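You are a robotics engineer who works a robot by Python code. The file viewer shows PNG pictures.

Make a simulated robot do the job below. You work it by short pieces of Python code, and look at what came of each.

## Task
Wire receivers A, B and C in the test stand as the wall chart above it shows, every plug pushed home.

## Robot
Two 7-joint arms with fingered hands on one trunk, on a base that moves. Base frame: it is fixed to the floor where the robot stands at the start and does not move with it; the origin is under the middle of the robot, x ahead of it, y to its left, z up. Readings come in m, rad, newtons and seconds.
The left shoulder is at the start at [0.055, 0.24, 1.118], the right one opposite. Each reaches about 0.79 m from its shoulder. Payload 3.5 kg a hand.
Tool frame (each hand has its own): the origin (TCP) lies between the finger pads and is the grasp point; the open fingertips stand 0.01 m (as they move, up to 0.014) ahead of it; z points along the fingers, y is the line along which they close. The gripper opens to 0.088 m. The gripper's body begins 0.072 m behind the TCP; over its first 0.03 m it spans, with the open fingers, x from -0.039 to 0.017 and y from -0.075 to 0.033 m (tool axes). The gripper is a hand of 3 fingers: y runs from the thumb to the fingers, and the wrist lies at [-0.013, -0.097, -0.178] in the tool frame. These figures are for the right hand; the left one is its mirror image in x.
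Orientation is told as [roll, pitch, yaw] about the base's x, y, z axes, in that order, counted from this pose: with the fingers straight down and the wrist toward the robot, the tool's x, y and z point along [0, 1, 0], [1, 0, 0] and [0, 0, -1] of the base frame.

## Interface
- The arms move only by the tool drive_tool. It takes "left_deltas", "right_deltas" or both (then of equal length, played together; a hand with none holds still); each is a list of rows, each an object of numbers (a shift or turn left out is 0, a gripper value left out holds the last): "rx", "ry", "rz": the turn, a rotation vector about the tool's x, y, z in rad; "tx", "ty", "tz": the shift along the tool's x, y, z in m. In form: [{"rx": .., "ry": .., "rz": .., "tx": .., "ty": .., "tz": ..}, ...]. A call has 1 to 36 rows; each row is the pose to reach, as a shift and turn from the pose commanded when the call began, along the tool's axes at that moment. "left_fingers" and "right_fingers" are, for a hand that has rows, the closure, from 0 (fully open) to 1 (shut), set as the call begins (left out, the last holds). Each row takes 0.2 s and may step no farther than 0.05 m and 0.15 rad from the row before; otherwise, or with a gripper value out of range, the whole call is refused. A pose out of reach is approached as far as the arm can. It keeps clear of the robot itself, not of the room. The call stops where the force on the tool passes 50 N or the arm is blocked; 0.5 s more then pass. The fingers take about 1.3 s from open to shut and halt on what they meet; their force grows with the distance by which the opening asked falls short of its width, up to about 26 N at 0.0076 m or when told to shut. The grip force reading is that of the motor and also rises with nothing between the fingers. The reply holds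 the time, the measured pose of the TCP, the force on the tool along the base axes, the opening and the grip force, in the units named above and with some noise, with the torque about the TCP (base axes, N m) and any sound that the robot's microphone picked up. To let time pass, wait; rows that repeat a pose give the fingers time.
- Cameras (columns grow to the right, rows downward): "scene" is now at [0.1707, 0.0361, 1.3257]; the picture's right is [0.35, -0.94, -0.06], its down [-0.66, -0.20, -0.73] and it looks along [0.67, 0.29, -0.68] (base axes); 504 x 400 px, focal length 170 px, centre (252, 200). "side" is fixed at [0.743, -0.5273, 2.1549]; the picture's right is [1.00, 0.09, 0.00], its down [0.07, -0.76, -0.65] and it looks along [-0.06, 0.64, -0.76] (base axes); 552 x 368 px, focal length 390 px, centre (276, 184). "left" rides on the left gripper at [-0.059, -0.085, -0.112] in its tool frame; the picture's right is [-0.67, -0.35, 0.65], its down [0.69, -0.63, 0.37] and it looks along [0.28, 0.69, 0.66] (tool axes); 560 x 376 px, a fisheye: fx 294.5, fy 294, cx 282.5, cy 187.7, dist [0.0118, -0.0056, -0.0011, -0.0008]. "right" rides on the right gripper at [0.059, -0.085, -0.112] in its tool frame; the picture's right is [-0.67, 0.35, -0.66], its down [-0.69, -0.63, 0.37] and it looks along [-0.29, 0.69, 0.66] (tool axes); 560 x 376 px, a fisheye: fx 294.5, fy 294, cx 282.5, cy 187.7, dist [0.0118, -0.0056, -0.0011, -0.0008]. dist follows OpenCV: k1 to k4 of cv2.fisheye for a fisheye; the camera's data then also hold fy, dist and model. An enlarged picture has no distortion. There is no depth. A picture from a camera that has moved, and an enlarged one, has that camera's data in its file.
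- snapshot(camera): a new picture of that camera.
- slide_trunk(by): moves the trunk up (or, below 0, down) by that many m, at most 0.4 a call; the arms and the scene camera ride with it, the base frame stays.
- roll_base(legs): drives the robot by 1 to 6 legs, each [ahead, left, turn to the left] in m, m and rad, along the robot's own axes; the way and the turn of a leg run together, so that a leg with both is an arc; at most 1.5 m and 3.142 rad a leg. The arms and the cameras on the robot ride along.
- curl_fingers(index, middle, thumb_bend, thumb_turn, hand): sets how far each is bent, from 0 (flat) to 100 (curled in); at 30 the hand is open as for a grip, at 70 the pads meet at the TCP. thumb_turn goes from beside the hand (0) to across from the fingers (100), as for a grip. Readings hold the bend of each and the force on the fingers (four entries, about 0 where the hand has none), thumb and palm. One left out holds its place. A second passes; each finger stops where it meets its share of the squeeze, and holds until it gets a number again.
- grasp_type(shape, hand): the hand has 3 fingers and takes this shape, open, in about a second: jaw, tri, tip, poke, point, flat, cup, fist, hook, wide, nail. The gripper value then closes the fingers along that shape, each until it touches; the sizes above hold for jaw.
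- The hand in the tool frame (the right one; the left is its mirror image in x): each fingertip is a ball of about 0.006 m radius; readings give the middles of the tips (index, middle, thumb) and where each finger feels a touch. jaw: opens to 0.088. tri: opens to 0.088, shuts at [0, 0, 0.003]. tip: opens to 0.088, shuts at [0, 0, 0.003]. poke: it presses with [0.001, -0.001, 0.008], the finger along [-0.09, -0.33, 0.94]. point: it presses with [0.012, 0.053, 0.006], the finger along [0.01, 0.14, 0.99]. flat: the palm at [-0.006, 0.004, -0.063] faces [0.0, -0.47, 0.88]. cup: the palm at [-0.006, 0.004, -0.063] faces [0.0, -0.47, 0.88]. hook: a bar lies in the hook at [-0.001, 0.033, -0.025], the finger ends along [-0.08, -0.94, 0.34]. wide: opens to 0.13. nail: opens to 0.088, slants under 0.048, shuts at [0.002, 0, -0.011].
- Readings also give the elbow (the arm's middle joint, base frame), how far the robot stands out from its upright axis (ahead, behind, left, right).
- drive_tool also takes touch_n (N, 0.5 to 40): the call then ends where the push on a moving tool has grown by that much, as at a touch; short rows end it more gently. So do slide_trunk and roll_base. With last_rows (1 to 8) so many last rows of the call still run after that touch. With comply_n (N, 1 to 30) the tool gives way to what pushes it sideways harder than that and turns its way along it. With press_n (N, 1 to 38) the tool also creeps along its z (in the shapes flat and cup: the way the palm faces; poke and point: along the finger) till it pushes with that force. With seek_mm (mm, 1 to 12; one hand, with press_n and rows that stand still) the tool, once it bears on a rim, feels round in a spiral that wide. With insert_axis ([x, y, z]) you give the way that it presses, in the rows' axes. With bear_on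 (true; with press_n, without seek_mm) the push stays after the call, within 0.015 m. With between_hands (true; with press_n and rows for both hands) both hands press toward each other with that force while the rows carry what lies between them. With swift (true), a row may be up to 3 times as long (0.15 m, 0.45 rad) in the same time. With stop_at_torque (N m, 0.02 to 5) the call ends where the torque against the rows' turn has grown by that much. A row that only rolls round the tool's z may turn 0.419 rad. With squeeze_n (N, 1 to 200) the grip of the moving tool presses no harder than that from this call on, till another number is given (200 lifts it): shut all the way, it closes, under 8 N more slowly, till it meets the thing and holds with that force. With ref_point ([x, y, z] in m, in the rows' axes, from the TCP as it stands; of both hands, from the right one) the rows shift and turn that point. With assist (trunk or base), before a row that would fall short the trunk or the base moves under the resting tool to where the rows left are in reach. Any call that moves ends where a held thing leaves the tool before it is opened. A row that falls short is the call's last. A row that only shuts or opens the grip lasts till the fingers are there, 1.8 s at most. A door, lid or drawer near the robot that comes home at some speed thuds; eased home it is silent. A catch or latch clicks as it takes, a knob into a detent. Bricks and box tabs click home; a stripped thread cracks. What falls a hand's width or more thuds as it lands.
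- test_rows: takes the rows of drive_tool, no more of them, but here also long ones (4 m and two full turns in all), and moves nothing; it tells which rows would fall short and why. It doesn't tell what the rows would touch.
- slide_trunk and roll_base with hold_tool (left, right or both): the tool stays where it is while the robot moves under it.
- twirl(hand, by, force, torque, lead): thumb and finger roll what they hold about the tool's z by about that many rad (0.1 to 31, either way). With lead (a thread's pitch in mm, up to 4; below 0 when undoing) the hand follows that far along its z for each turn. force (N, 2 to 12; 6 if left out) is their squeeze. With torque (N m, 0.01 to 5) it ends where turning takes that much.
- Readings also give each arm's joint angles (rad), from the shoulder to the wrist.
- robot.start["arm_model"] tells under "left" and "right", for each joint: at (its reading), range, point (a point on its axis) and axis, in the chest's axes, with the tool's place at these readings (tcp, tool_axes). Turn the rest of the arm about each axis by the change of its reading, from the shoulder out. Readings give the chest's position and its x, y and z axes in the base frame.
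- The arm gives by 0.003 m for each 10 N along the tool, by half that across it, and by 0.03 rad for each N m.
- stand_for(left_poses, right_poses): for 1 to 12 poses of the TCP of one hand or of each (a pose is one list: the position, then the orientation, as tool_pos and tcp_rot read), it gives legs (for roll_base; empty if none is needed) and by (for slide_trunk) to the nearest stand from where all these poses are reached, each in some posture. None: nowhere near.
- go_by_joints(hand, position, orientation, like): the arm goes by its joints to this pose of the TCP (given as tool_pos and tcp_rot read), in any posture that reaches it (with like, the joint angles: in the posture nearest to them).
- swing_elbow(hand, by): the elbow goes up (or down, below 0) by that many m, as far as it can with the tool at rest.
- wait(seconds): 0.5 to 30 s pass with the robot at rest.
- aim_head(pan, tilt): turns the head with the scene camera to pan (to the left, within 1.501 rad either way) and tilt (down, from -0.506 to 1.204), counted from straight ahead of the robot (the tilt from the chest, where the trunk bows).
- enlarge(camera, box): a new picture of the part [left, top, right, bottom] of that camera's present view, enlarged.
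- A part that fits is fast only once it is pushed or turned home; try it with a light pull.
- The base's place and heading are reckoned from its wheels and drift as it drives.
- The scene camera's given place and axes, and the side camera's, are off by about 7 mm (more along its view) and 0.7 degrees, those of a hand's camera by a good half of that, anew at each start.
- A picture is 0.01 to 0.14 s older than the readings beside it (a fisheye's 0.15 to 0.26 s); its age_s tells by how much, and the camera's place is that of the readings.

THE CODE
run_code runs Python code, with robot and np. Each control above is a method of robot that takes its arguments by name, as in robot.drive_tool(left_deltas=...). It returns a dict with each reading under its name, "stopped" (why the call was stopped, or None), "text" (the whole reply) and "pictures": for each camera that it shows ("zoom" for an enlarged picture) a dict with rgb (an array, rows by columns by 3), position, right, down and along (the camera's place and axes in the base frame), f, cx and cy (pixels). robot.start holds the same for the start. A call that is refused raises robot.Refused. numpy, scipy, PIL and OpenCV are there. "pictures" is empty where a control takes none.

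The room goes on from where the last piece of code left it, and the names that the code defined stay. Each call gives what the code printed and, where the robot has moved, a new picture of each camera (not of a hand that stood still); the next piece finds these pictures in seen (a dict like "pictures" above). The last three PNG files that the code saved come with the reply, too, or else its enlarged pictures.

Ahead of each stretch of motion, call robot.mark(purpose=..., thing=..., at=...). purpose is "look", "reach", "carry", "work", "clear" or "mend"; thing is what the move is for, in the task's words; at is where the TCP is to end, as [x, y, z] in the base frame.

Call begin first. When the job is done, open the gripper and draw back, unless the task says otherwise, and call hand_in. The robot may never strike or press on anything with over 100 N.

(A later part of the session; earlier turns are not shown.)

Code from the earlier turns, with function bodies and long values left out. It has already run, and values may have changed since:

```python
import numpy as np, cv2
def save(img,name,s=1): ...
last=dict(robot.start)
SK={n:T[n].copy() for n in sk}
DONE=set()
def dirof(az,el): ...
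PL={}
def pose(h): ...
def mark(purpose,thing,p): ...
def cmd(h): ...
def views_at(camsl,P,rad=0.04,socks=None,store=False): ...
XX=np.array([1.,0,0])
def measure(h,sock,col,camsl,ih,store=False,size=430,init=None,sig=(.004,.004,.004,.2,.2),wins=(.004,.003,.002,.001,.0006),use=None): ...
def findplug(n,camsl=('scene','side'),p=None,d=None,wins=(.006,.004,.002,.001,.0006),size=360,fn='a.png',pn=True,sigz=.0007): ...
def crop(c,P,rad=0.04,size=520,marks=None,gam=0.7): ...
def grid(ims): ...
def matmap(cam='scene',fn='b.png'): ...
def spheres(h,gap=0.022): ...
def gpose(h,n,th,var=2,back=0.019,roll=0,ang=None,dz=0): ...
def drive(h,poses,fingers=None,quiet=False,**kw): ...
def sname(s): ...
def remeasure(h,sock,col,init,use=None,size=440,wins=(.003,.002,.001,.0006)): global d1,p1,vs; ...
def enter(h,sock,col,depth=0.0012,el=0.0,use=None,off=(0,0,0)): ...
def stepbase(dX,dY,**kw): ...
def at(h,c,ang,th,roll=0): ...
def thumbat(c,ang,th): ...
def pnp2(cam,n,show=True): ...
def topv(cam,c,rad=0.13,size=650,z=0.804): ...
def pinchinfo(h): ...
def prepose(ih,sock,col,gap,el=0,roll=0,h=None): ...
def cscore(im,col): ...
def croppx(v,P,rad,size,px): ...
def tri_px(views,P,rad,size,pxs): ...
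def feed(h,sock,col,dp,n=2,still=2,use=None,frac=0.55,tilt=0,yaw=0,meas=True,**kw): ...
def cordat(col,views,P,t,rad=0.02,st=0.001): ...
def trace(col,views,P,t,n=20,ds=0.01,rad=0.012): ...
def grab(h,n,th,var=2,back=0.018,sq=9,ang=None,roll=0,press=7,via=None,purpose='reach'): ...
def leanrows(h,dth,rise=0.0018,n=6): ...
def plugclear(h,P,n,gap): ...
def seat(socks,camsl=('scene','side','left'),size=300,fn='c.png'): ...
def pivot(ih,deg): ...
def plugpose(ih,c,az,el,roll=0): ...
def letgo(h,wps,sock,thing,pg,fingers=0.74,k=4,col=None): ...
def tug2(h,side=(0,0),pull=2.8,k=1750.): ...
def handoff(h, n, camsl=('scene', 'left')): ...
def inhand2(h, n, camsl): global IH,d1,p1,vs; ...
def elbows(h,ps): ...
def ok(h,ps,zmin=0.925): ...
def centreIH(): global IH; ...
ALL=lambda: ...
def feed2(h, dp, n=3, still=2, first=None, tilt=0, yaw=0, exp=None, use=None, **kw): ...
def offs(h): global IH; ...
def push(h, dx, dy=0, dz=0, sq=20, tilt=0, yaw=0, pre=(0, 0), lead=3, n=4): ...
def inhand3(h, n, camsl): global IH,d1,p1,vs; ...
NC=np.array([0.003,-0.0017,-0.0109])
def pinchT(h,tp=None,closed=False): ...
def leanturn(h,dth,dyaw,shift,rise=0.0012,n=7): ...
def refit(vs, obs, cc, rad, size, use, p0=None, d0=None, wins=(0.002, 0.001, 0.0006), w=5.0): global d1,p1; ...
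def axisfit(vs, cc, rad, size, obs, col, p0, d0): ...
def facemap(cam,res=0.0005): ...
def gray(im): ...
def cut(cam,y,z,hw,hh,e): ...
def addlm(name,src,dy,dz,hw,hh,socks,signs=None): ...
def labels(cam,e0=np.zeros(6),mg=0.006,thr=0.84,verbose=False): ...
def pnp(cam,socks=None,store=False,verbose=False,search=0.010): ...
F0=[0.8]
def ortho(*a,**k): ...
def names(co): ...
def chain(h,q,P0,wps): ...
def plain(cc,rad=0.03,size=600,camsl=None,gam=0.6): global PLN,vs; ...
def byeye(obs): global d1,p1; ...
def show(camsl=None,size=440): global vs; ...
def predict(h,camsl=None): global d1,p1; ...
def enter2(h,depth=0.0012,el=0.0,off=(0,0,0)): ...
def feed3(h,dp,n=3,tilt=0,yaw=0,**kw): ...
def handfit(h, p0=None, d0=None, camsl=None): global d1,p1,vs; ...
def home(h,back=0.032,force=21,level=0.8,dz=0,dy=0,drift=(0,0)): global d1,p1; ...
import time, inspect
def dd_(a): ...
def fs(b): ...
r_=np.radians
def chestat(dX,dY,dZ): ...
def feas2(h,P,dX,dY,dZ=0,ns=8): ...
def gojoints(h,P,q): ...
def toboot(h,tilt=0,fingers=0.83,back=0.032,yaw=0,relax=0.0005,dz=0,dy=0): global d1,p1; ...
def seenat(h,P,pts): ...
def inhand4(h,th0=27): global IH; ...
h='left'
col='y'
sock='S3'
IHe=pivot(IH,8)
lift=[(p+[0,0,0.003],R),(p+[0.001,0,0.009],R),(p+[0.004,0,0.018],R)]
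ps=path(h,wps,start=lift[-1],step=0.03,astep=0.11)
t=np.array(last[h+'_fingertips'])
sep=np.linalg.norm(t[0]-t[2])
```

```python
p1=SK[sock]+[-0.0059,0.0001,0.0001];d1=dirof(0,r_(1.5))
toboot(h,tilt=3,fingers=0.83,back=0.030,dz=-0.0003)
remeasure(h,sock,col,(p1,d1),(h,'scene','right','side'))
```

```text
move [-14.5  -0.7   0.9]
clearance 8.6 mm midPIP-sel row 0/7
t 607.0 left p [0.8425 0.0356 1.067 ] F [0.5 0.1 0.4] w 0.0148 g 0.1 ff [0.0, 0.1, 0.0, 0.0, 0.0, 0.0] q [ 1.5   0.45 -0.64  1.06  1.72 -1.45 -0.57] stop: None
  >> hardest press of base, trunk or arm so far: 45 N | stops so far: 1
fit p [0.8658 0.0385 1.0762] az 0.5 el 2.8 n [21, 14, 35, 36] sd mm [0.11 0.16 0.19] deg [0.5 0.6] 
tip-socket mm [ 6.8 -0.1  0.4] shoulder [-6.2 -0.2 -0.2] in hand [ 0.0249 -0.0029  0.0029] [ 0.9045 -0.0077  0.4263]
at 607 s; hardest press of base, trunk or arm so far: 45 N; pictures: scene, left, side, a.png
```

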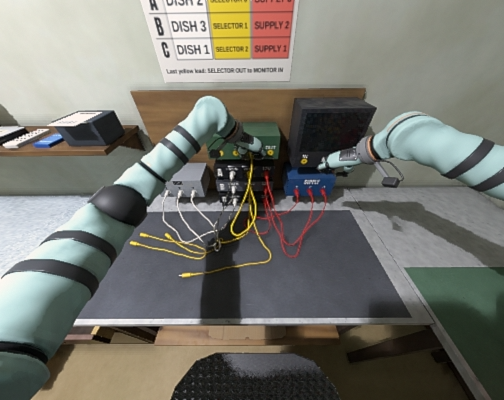

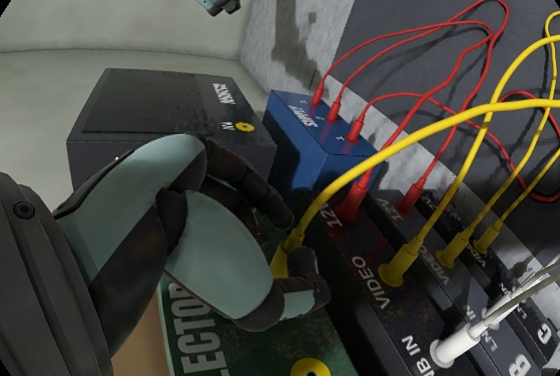

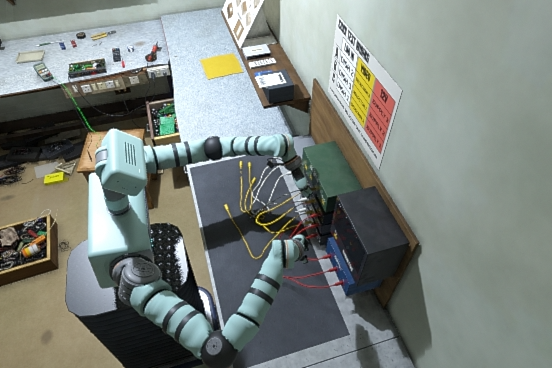

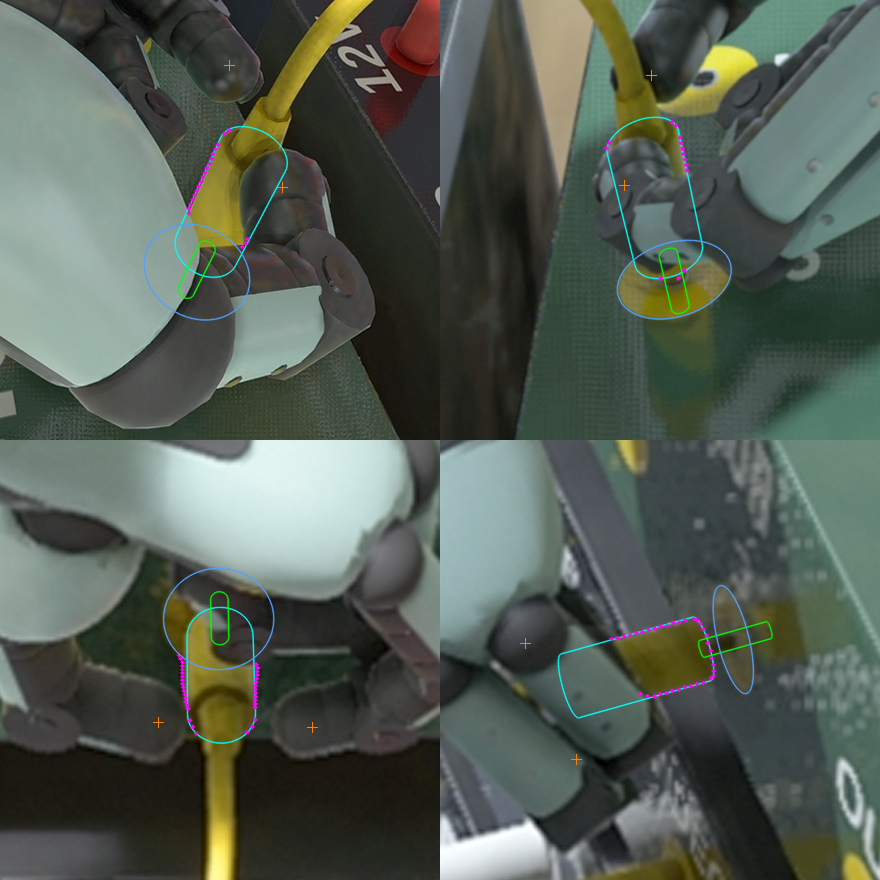

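```python
r=home(h,force=12,drift=(0.001,0))
```

```text
centre [ 0.  -0.7 -0.5] push 13.9 level [0.  0.2 1.3]
t 608.7 left p [0.8425 0.0353 1.0668] F [-2.  -0.6 -0.5] w 0.0039 g 3.3 ff [3.5, 0.0, 0.1, 0.0, 2.5, 0.0] q [ 1.5   0.45 -0.64  1.06  1.72 -1.45 -0.58] stop: None
  >> hardest press of base, trunk or arm so far: 45 N | stops so far: 1
[[-0.0034  0.0059 -0.0109]
 [-0.0014 -0.01   -0.0122]] [[-0.0012, 0.001, -0.0096], None, [-0.0021, -0.0061, -0.012]]
clearance 8.7 mm midPIP-sel row 5/7
t 610.3 left p [0.8457 0.0321 1.066 ] F [-37.7  -4.2  -8.9] w 0.0043 g 8.3 ff [39.8, 0.1, 0.1, 0.0, 9.0, 0.0] q [ 1.51  0.42 -0.63  0.98  1.73 -1.44 -0.64] stop: None
  >> hardest press of base, trunk or arm so far: 45 N | stops so far: 1
[[-0.0047, 0.0038, -0.0128], [0.0071, -0.0021, -0.0493], [-0.0044, -0.0113, -0.012]] [[0.0005, -0.0012, -0.0084], None, [-0.0013, -0.0067, -0.0138]]
tip-socket mm [9.5 0.  0. ] az 0.0 el 0.0
at 611 s; hardest press of base, trunk or arm so far: 45 N; pictures: scene, right, left, side, a.png
```

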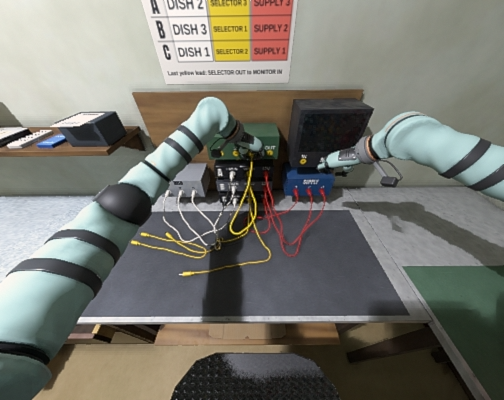

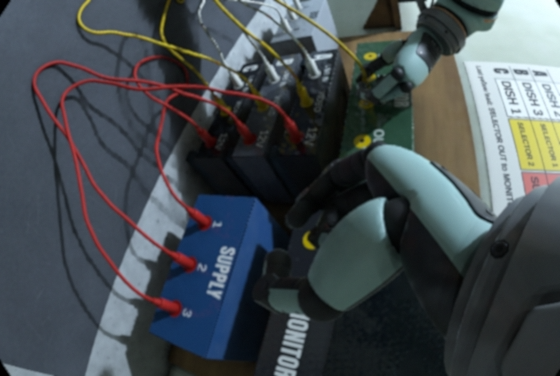

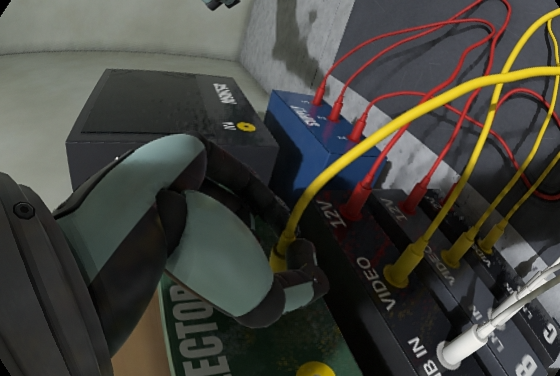

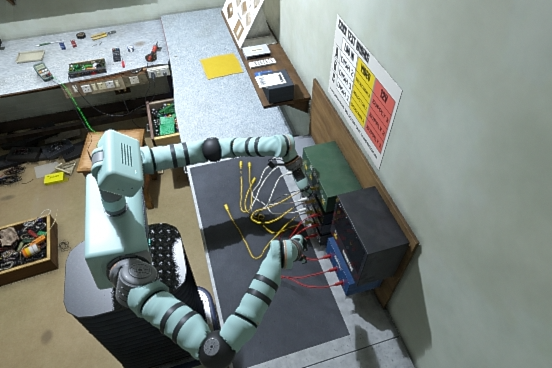

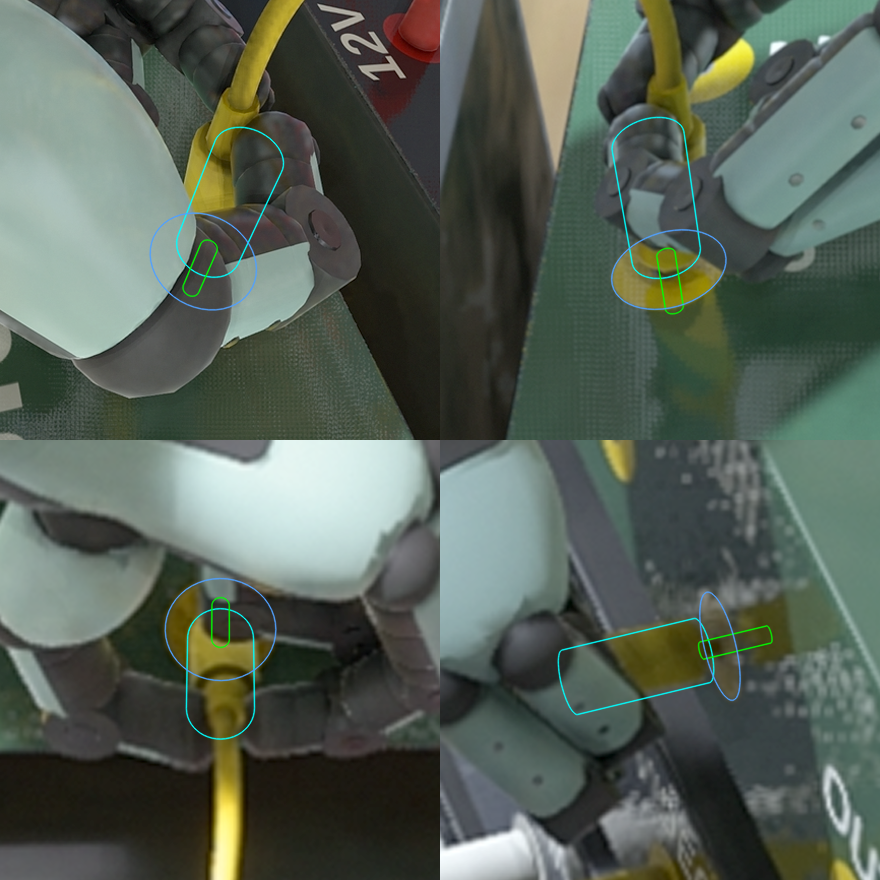

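```python
remeasure(h,sock,col,(SK[sock]+[-0.0055,0,0.0008],dirof(0,r_(-7))),(h,'scene','right','side'))
print('pinch-socket',np.round((pinchT(h,closed=True)-SK[sock])*1000,1),'cmd',np.round((cmd(h)[0]+cmd(h)[1]@(NC*[-1,1,1])-SK[sock])*1000,1),NC)
import shutil;shutil.copy('a.png','b.png')
plain(SK[sock]-XX*0.02,rad=0.028,size=600)
```

```text
fit p [0.8662 0.0389 1.0771] az 4.0 el -7.2 n [14, 17, 27, 35] sd mm [0.15 0.21 0.23] deg [0.7 0.7] 
tip-socket mm [ 7.1  1.1 -1. ] shoulder [-5.8  0.2  0.7] in hand [ 0.0233 -0.007   0.    ] [ 0.8097 -0.0756  0.582 ]
pinch-socket [-35.4  -2.9  -1.2] cmd [-20.9   0.6  -1.8] [ 0.003  -0.0017 -0.0109]
['left', 'right', 'scene', 'side']
at 611 s; hardest press of base, trunk or arm so far: 45 N; pictures: b.png, a.png
```

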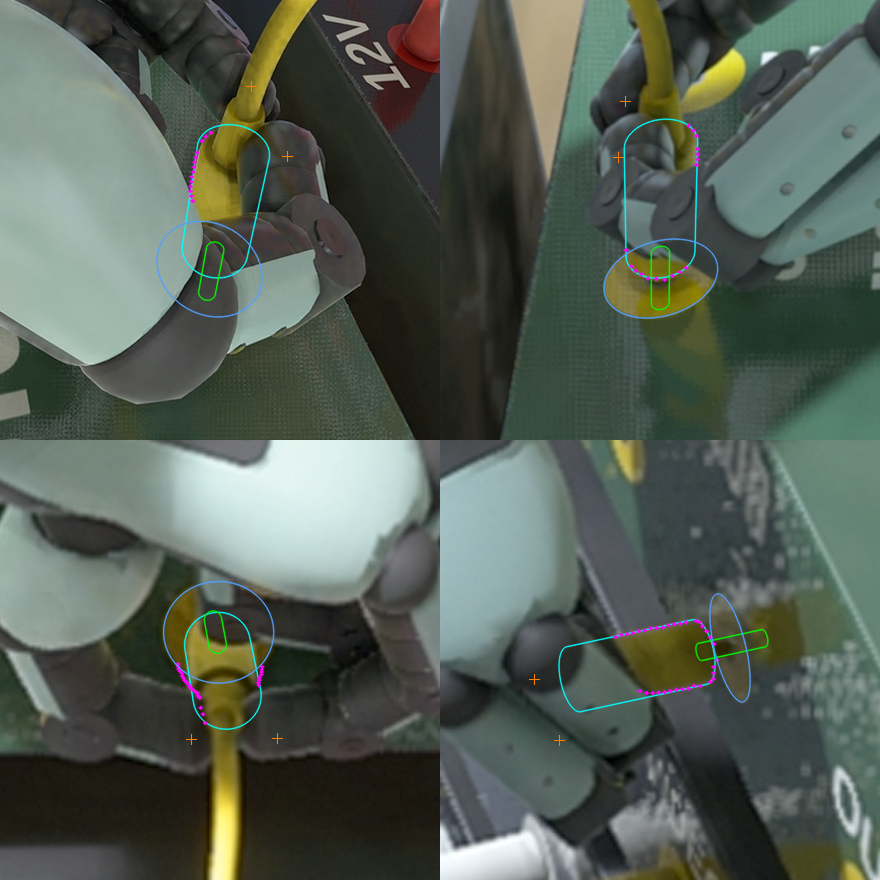

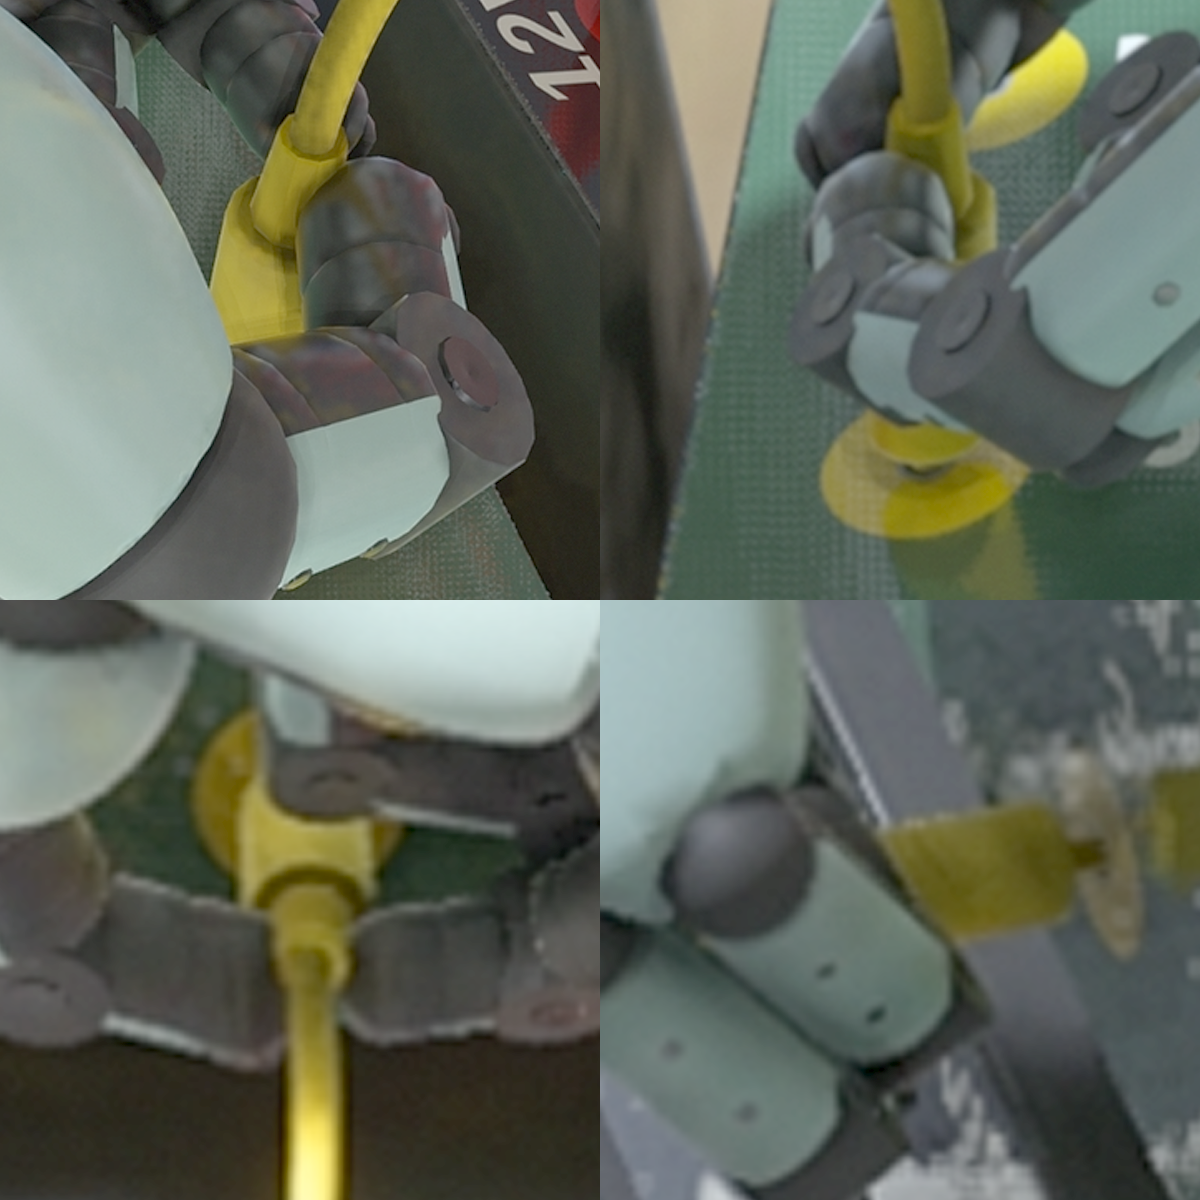

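```python
p,R=cmd(h);mark('mend','yellow lead plug in SELECTOR 3',p+[-0.015,-0.001,0])
r=drive(h,[(p+np.array([-0.0135,-0.001,-0.0005])*s,R) for s in(0.35,0.75,1)],quiet=True)
p,R=cmd(h)
r=drive(h,[(p+np.array([-0.0015,0,0.0012])*s,R) for s in(0.2,0.6,1,1,1)],fingers=0.85)
remeasure(h,sock,col,(SK[sock]+[-0.006,0,0.0],dirof(0,r_(0))),(h,'scene','right','side'))
print('pinch-socket',np.round((pinchT(h,closed=True)-SK[sock])*1000,1),last[h+'_fingertips'])
shutil.copy('a.png','b.png')
plain(SK[sock]-XX*0.025,rad=0.028,size=600)
```

```text
>> hardest press of base, trunk or arm so far: 45 N | stops so far: 1
t 615.0 left p [0.8428 0.0361 1.0688] F [-0.4  0.3  0. ] w 0.0139 g 0.0 ff [0.0, 0.0, 0.1, 0.0, 0.1, 0.1] q [ 1.5   0.46 -0.64  1.06  1.73 -1.46 -0.57] stop: None
  >> hardest press of base, trunk or arm so far: 45 N | stops so far: 1
fit p [0.866  0.0386 1.0763] az -0.3 el 1.1 n [20, 21, 36, 36] sd mm [0.11 0.15 0.15] deg [0.5 0.5] 
tip-socket mm [ 7.  -0.2  0.1] shoulder [-6.  -0.1 -0.1] in hand [ 0.0241 -0.0025  0.0044] [0.8911 0.0033 0.4538]
pinch-socket [-38.6   0.8   0.8] [[-0.0016, 0.0125, -0.0106], [0.0067, -0.0034, -0.04], [-0.0017, -0.0138, -0.0103]]
['left', 'right', 'scene', 'side']
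at 615 s; hardest press of base, trunk or arm so far: 45 N; pictures: scene, right, left, side, b.png, a.png
```

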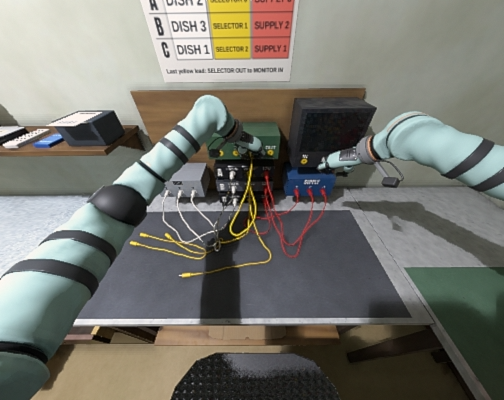

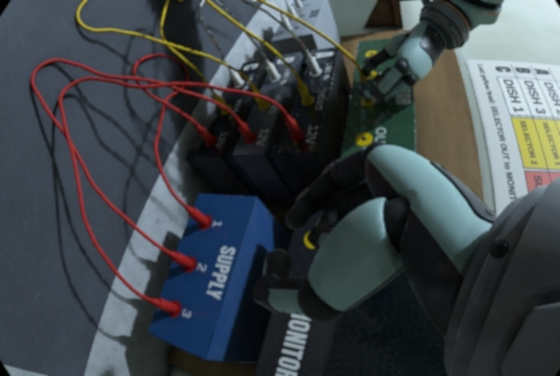

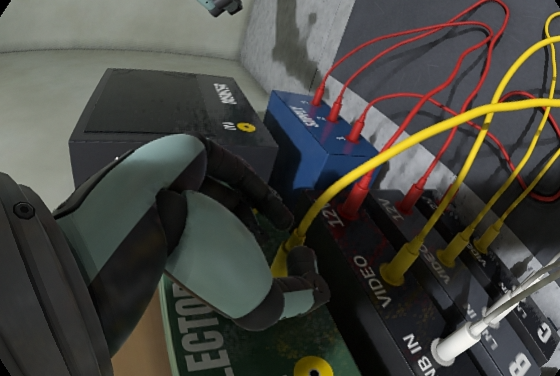

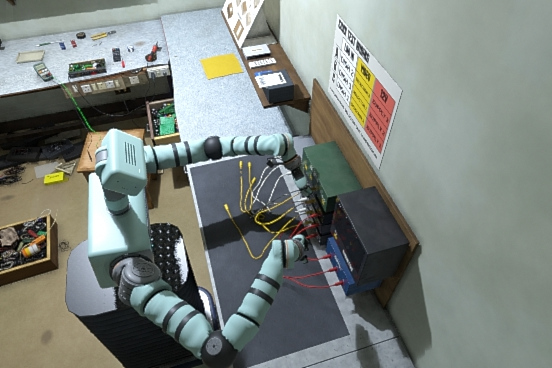

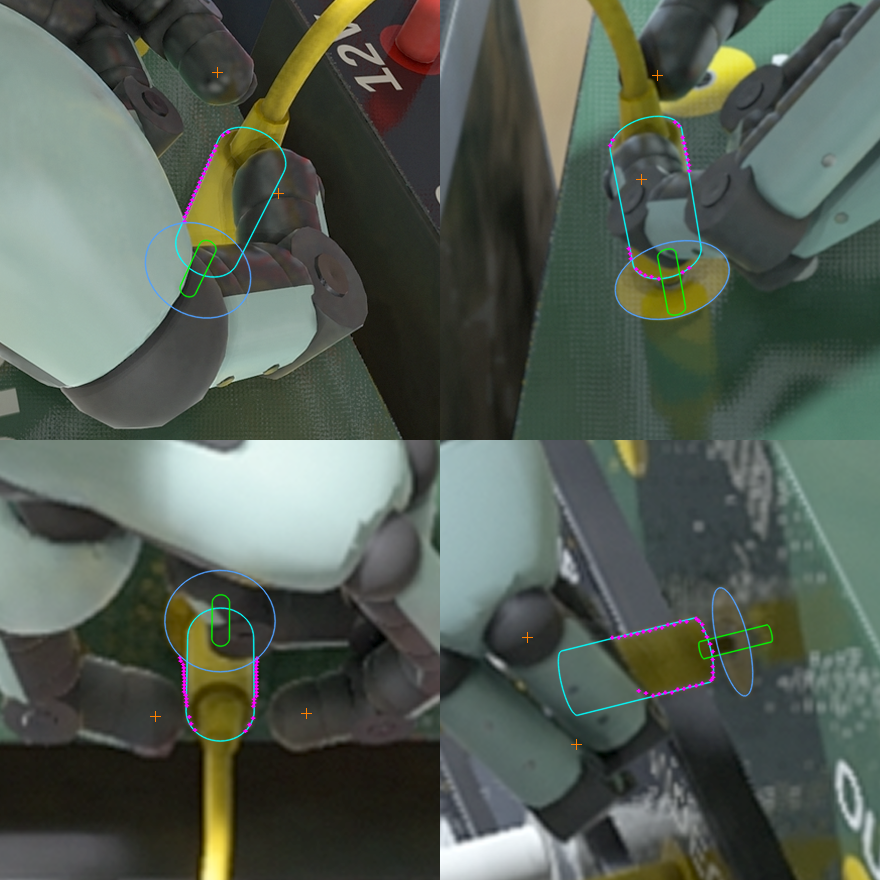

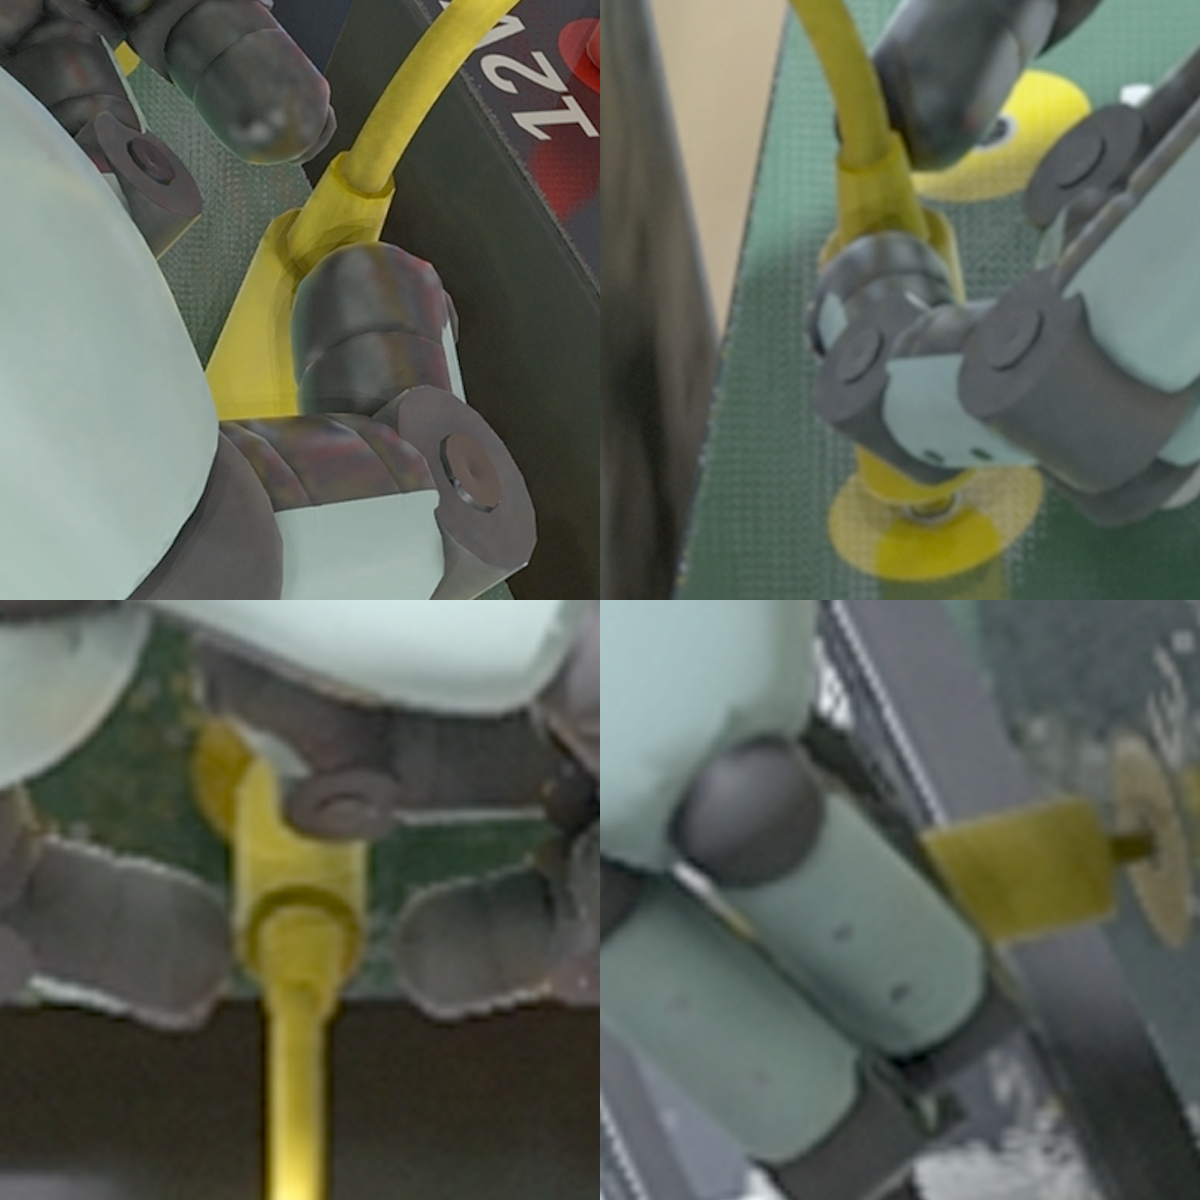

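```python
p,R=cmd(h);mark('work','yellow lead plug into SELECTOR 3',p+[0.008,0,0])
p=p+[0.0006,-0.0006,-0.0003]
r=drive(h,[(p,R)]*4,fingers=1.0,squeeze_n=8);t=np.array(last[h+'_fingertips']);print(t[[0,2]],last.get(h+'_touch'))
r=feed3(h,[0.007,0.0012,-0.0008],n=4)
remeasure(h,sock,col,(SK[sock]+[-0.004,0,0.0],XX),(h,'scene','right','side'))
print('pinch-socket',np.round((pinchT(h,closed=True)-SK[sock])*1000,1))
```

```text
t 616.8 left p [0.8423 0.0359 1.0667] F [-1.3 -0.1 -0.6] w 0.0031 g 3.7 ff [2.2, 0.0, 0.0, 0.1, 4.4, 0.0] q [ 1.5   0.45 -0.64  1.06  1.72 -1.46 -0.57] stop: None
  >> hardest press of base, trunk or arm so far: 45 N | stops so far: 1
[[-0.0031  0.0067 -0.0099]
 [-0.0032 -0.0093 -0.0116]] [[-0.0014, 0.0014, -0.0074], None, [-0.0009, -0.0056, -0.0077]]
clear (np.float64(0.016057998314978457), 'midPIP', 'sel')
t 618.3 left p [0.847  0.0347 1.0684] F [-7.7 -0.2 -0.1] w 0.0039 g 8.6 ff [11.4, 0.0, 0.0, 0.1, 9.7, 0.1] q [ 1.51  0.44 -0.63  1.01  1.73 -1.45 -0.61] stop: None
  >> hardest press of base, trunk or arm so far: 45 N | stops so far: 1
[[-0.0037, 0.0066, -0.0107], [0.007, -0.0013, -0.0494], [-0.0039, -0.0096, -0.0118]] [[-0.0005, 0.0023, -0.0065], None, [-0.0021, -0.0056, -0.0064]]
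fit p [0.8692 0.0386 1.0762] az -2.4 el 0.3 n [21, 8, 23, 26] sd mm [0.23 0.18 0.14] deg [0.8 0.7] 
tip-socket mm [10.2 -0.7 -0.2] shoulder [-2.8 -0.2 -0.3] in hand [ 0.0233 -0.0038  0.0037] [0.8832 0.0412 0.4673]
pinch-socket [-33.5   0.5   0.3]
at 619 s; hardest press of base, trunk or arm so far: 45 N; pictures: scene, left, side, a.png
```

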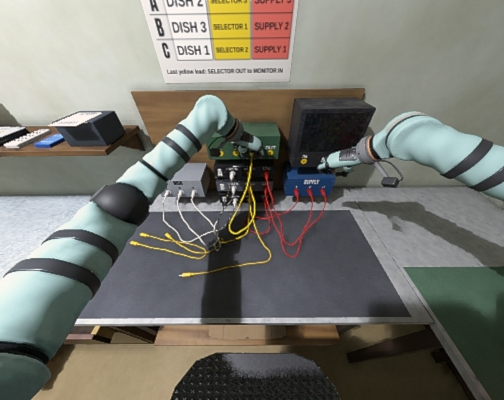

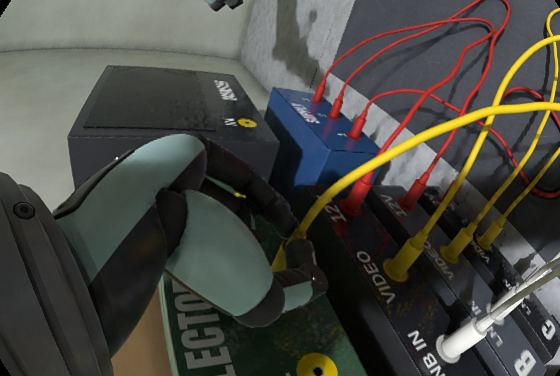

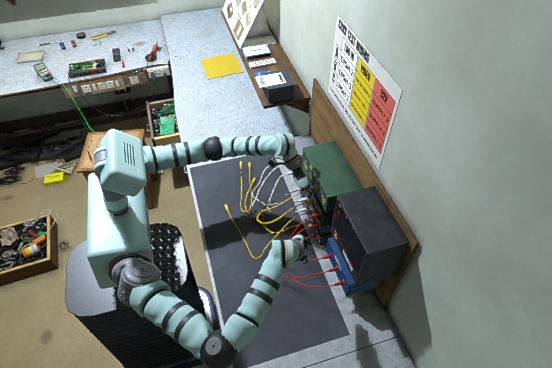

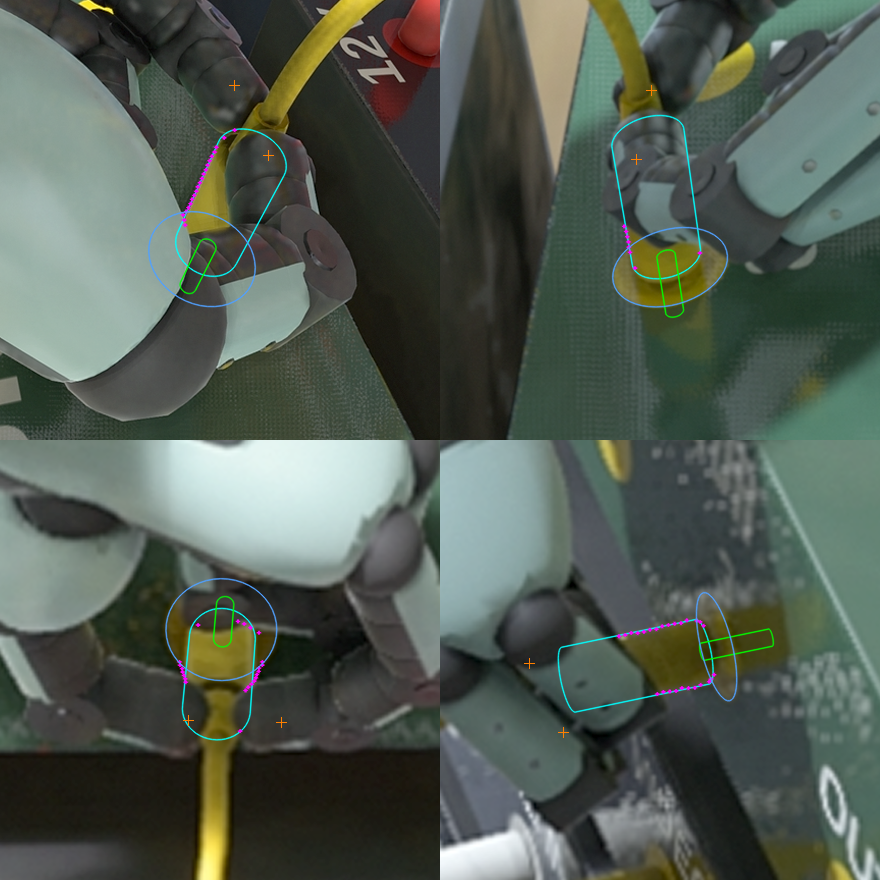

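```python
r=feed3(h,[0.0062,0.0006,-0.0006],n=4)
if 'snap' in r['text']: p1,d1=SK[sock]-XX*0.0003,XX;show()
else: remeasure(h,sock,col,(SK[sock]-XX*0.002,XX),(h,'scene','side'))
```

```text
clear (np.float64(0.009857998314978474), 'midPIP', 'sel')
t 620.3 left p [0.8491 0.0344 1.0684] F [-19.1  -1.2  -0.5] w 0.0045 g 7.7 ff [19.8, 0.0, 0.0, 0.0, 13.0, 0.0] q [ 1.52  0.43 -0.62  0.97  1.73 -1.45 -0.64] stop: None
  >> heard: snap | hardest press of base, trunk or arm so far: 45 N | stops so far: 1
[[-0.0037, 0.0066, -0.0107], [0.007, -0.0013, -0.0494], [-0.0039, -0.0096, -0.0118]] [[0.0003, 0.0016, -0.0068], None, [-0.0025, -0.0063, -0.0072]]
tip-socket mm [12.7  0.   0. ] az 0.0 el 0.0
at 620 s; hardest press of base, trunk or arm so far: 45 N; pictures: scene, side, a.png
```

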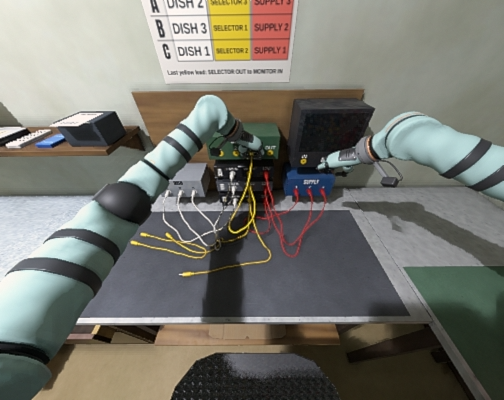

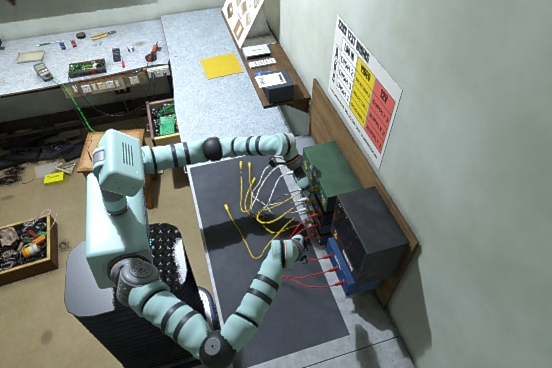

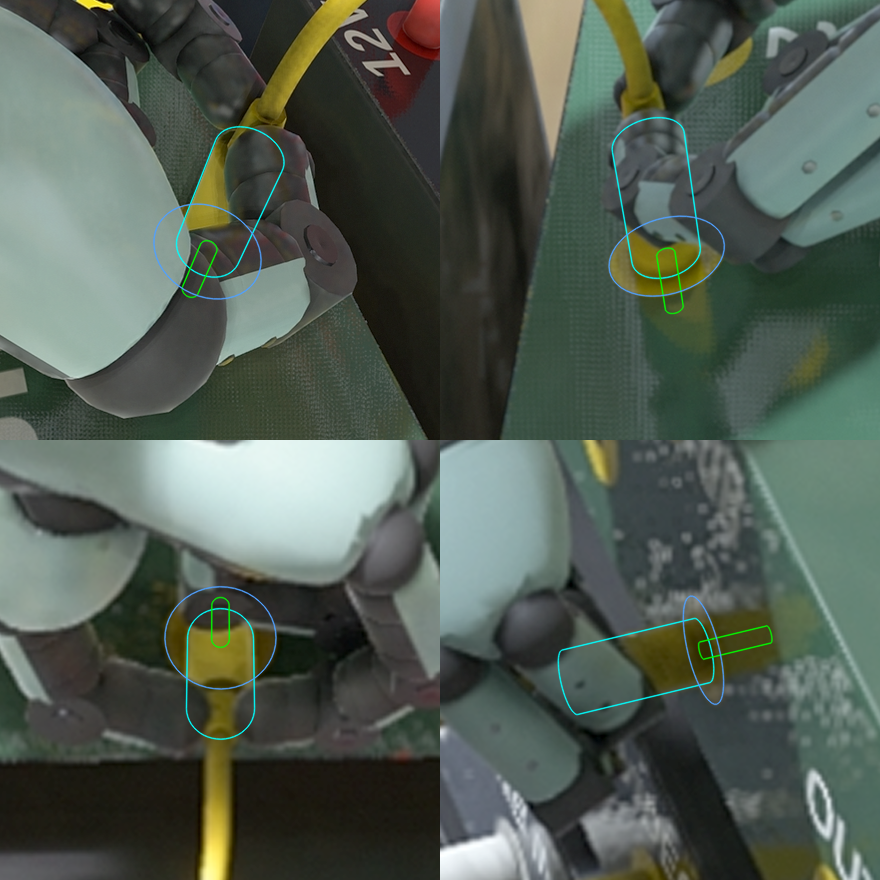

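```python
F=tug2(h,(-0.0016,0.0013),pull=2.5,k=2050.);print(F);print(last[h+'_fingertips'])
show()
im=matmap()
```

```text
t 621.8 left p [0.846  0.0359 1.0684] F [ 2.6 -0.1  0. ] w 0.0016 g 8.2 ff [5.8, 0.0, 0.0, 0.0, 5.6, 0.0] q [ 1.5   0.45 -0.63  1.04  1.72 -1.46 -0.58] stop: None
  >> hardest press of base, trunk or arm so far: 45 N | stops so far: 1
[ 2.5601 -0.1265  0.    ]
[[-0.003, 0.0053, -0.0094], [0.007, -0.0012, -0.0483], [-0.002, -0.0097, -0.0104]]
tip-socket mm [12.7  0.   0. ] az 0.0 el 0.0
at 622 s; hardest press of base, trunk or arm so far: 45 N; pictures: scene, left, side, a.png, b.png
```

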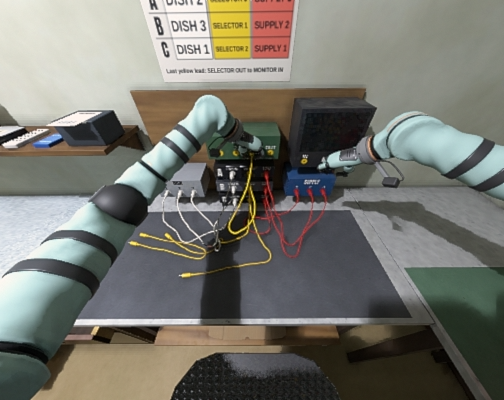

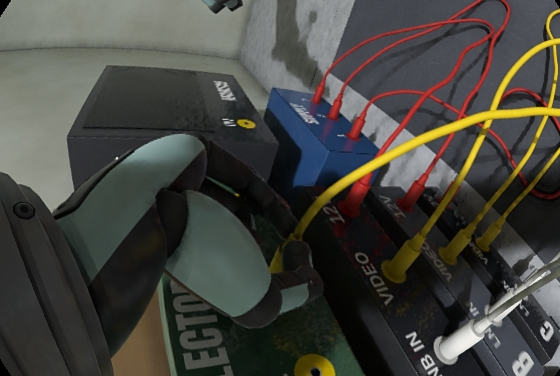

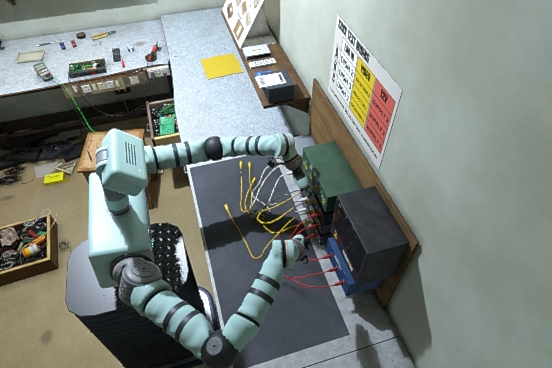

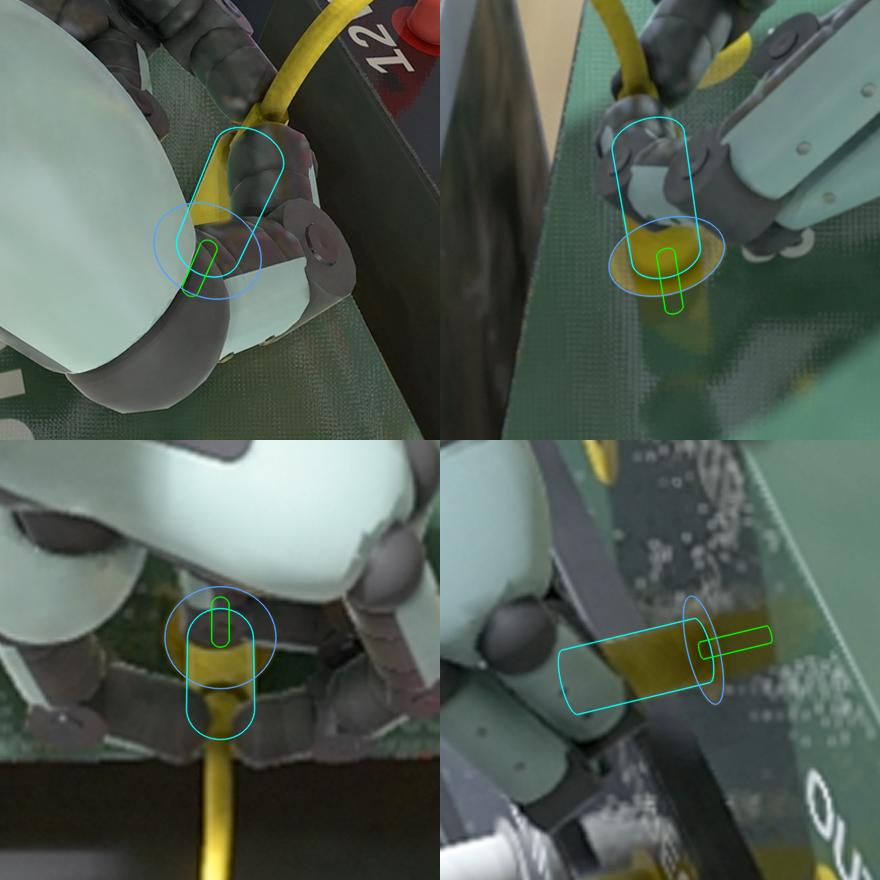

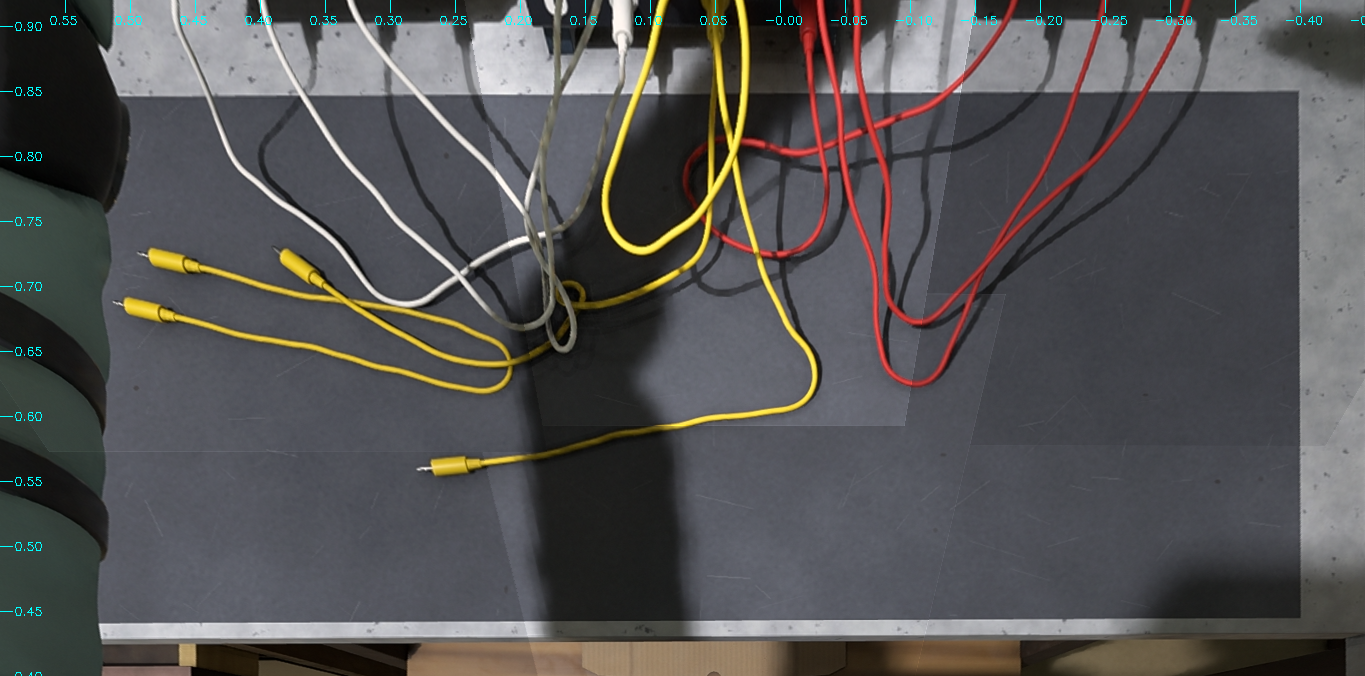

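```python
DONE.add('S3');n_='y4a'
findplug(n_,('scene','side'),fn=None);pp,dd=PL[n_];a4=np.degrees(np.arctan2(dd[1],dd[0]))
cc=pp-0.0185*dd;vs=views_at(('scene','side'),cc,rad=0.085)
mk=[]
for ang in (a4,):
    P=gpose(h,n_,r_(3),back=0.0185,ang=r_(ang));nm,C,rr=spheres(h,0.017);W=C@P[1].T+P[0]
    for k in('thDIP','idxDIP','idxPIP','thIP','midDIP'): print(k,np.round(W[nm.index(k)],4),rr[nm.index(k)])
    n=np.array([-np.sin(r_(ang)),np.cos(r_(ang)),0]);mk+=[cc+n*0.0135-[0,0,0.003],cc-n*0.0135-[0,0,0.003],cc+n*0.0095-[0,0,0.003],cc-n*0.0095-[0,0,0.003]]
save(grid([crop(v,cc,0.065,700,marks=mk,gam=0.8) for v in vs]),'a.png')
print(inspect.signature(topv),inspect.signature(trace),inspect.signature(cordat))
```

```text
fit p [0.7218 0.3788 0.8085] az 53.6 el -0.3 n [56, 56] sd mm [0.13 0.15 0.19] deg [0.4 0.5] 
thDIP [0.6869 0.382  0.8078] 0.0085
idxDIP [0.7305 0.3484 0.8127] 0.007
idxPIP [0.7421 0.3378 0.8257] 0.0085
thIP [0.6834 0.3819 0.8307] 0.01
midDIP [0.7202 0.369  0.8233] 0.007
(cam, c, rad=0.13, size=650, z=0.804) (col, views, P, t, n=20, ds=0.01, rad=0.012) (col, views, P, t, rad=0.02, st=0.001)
at 622 s; hardest press of base, trunk or arm so far: 45 N; pictures: a.png
```

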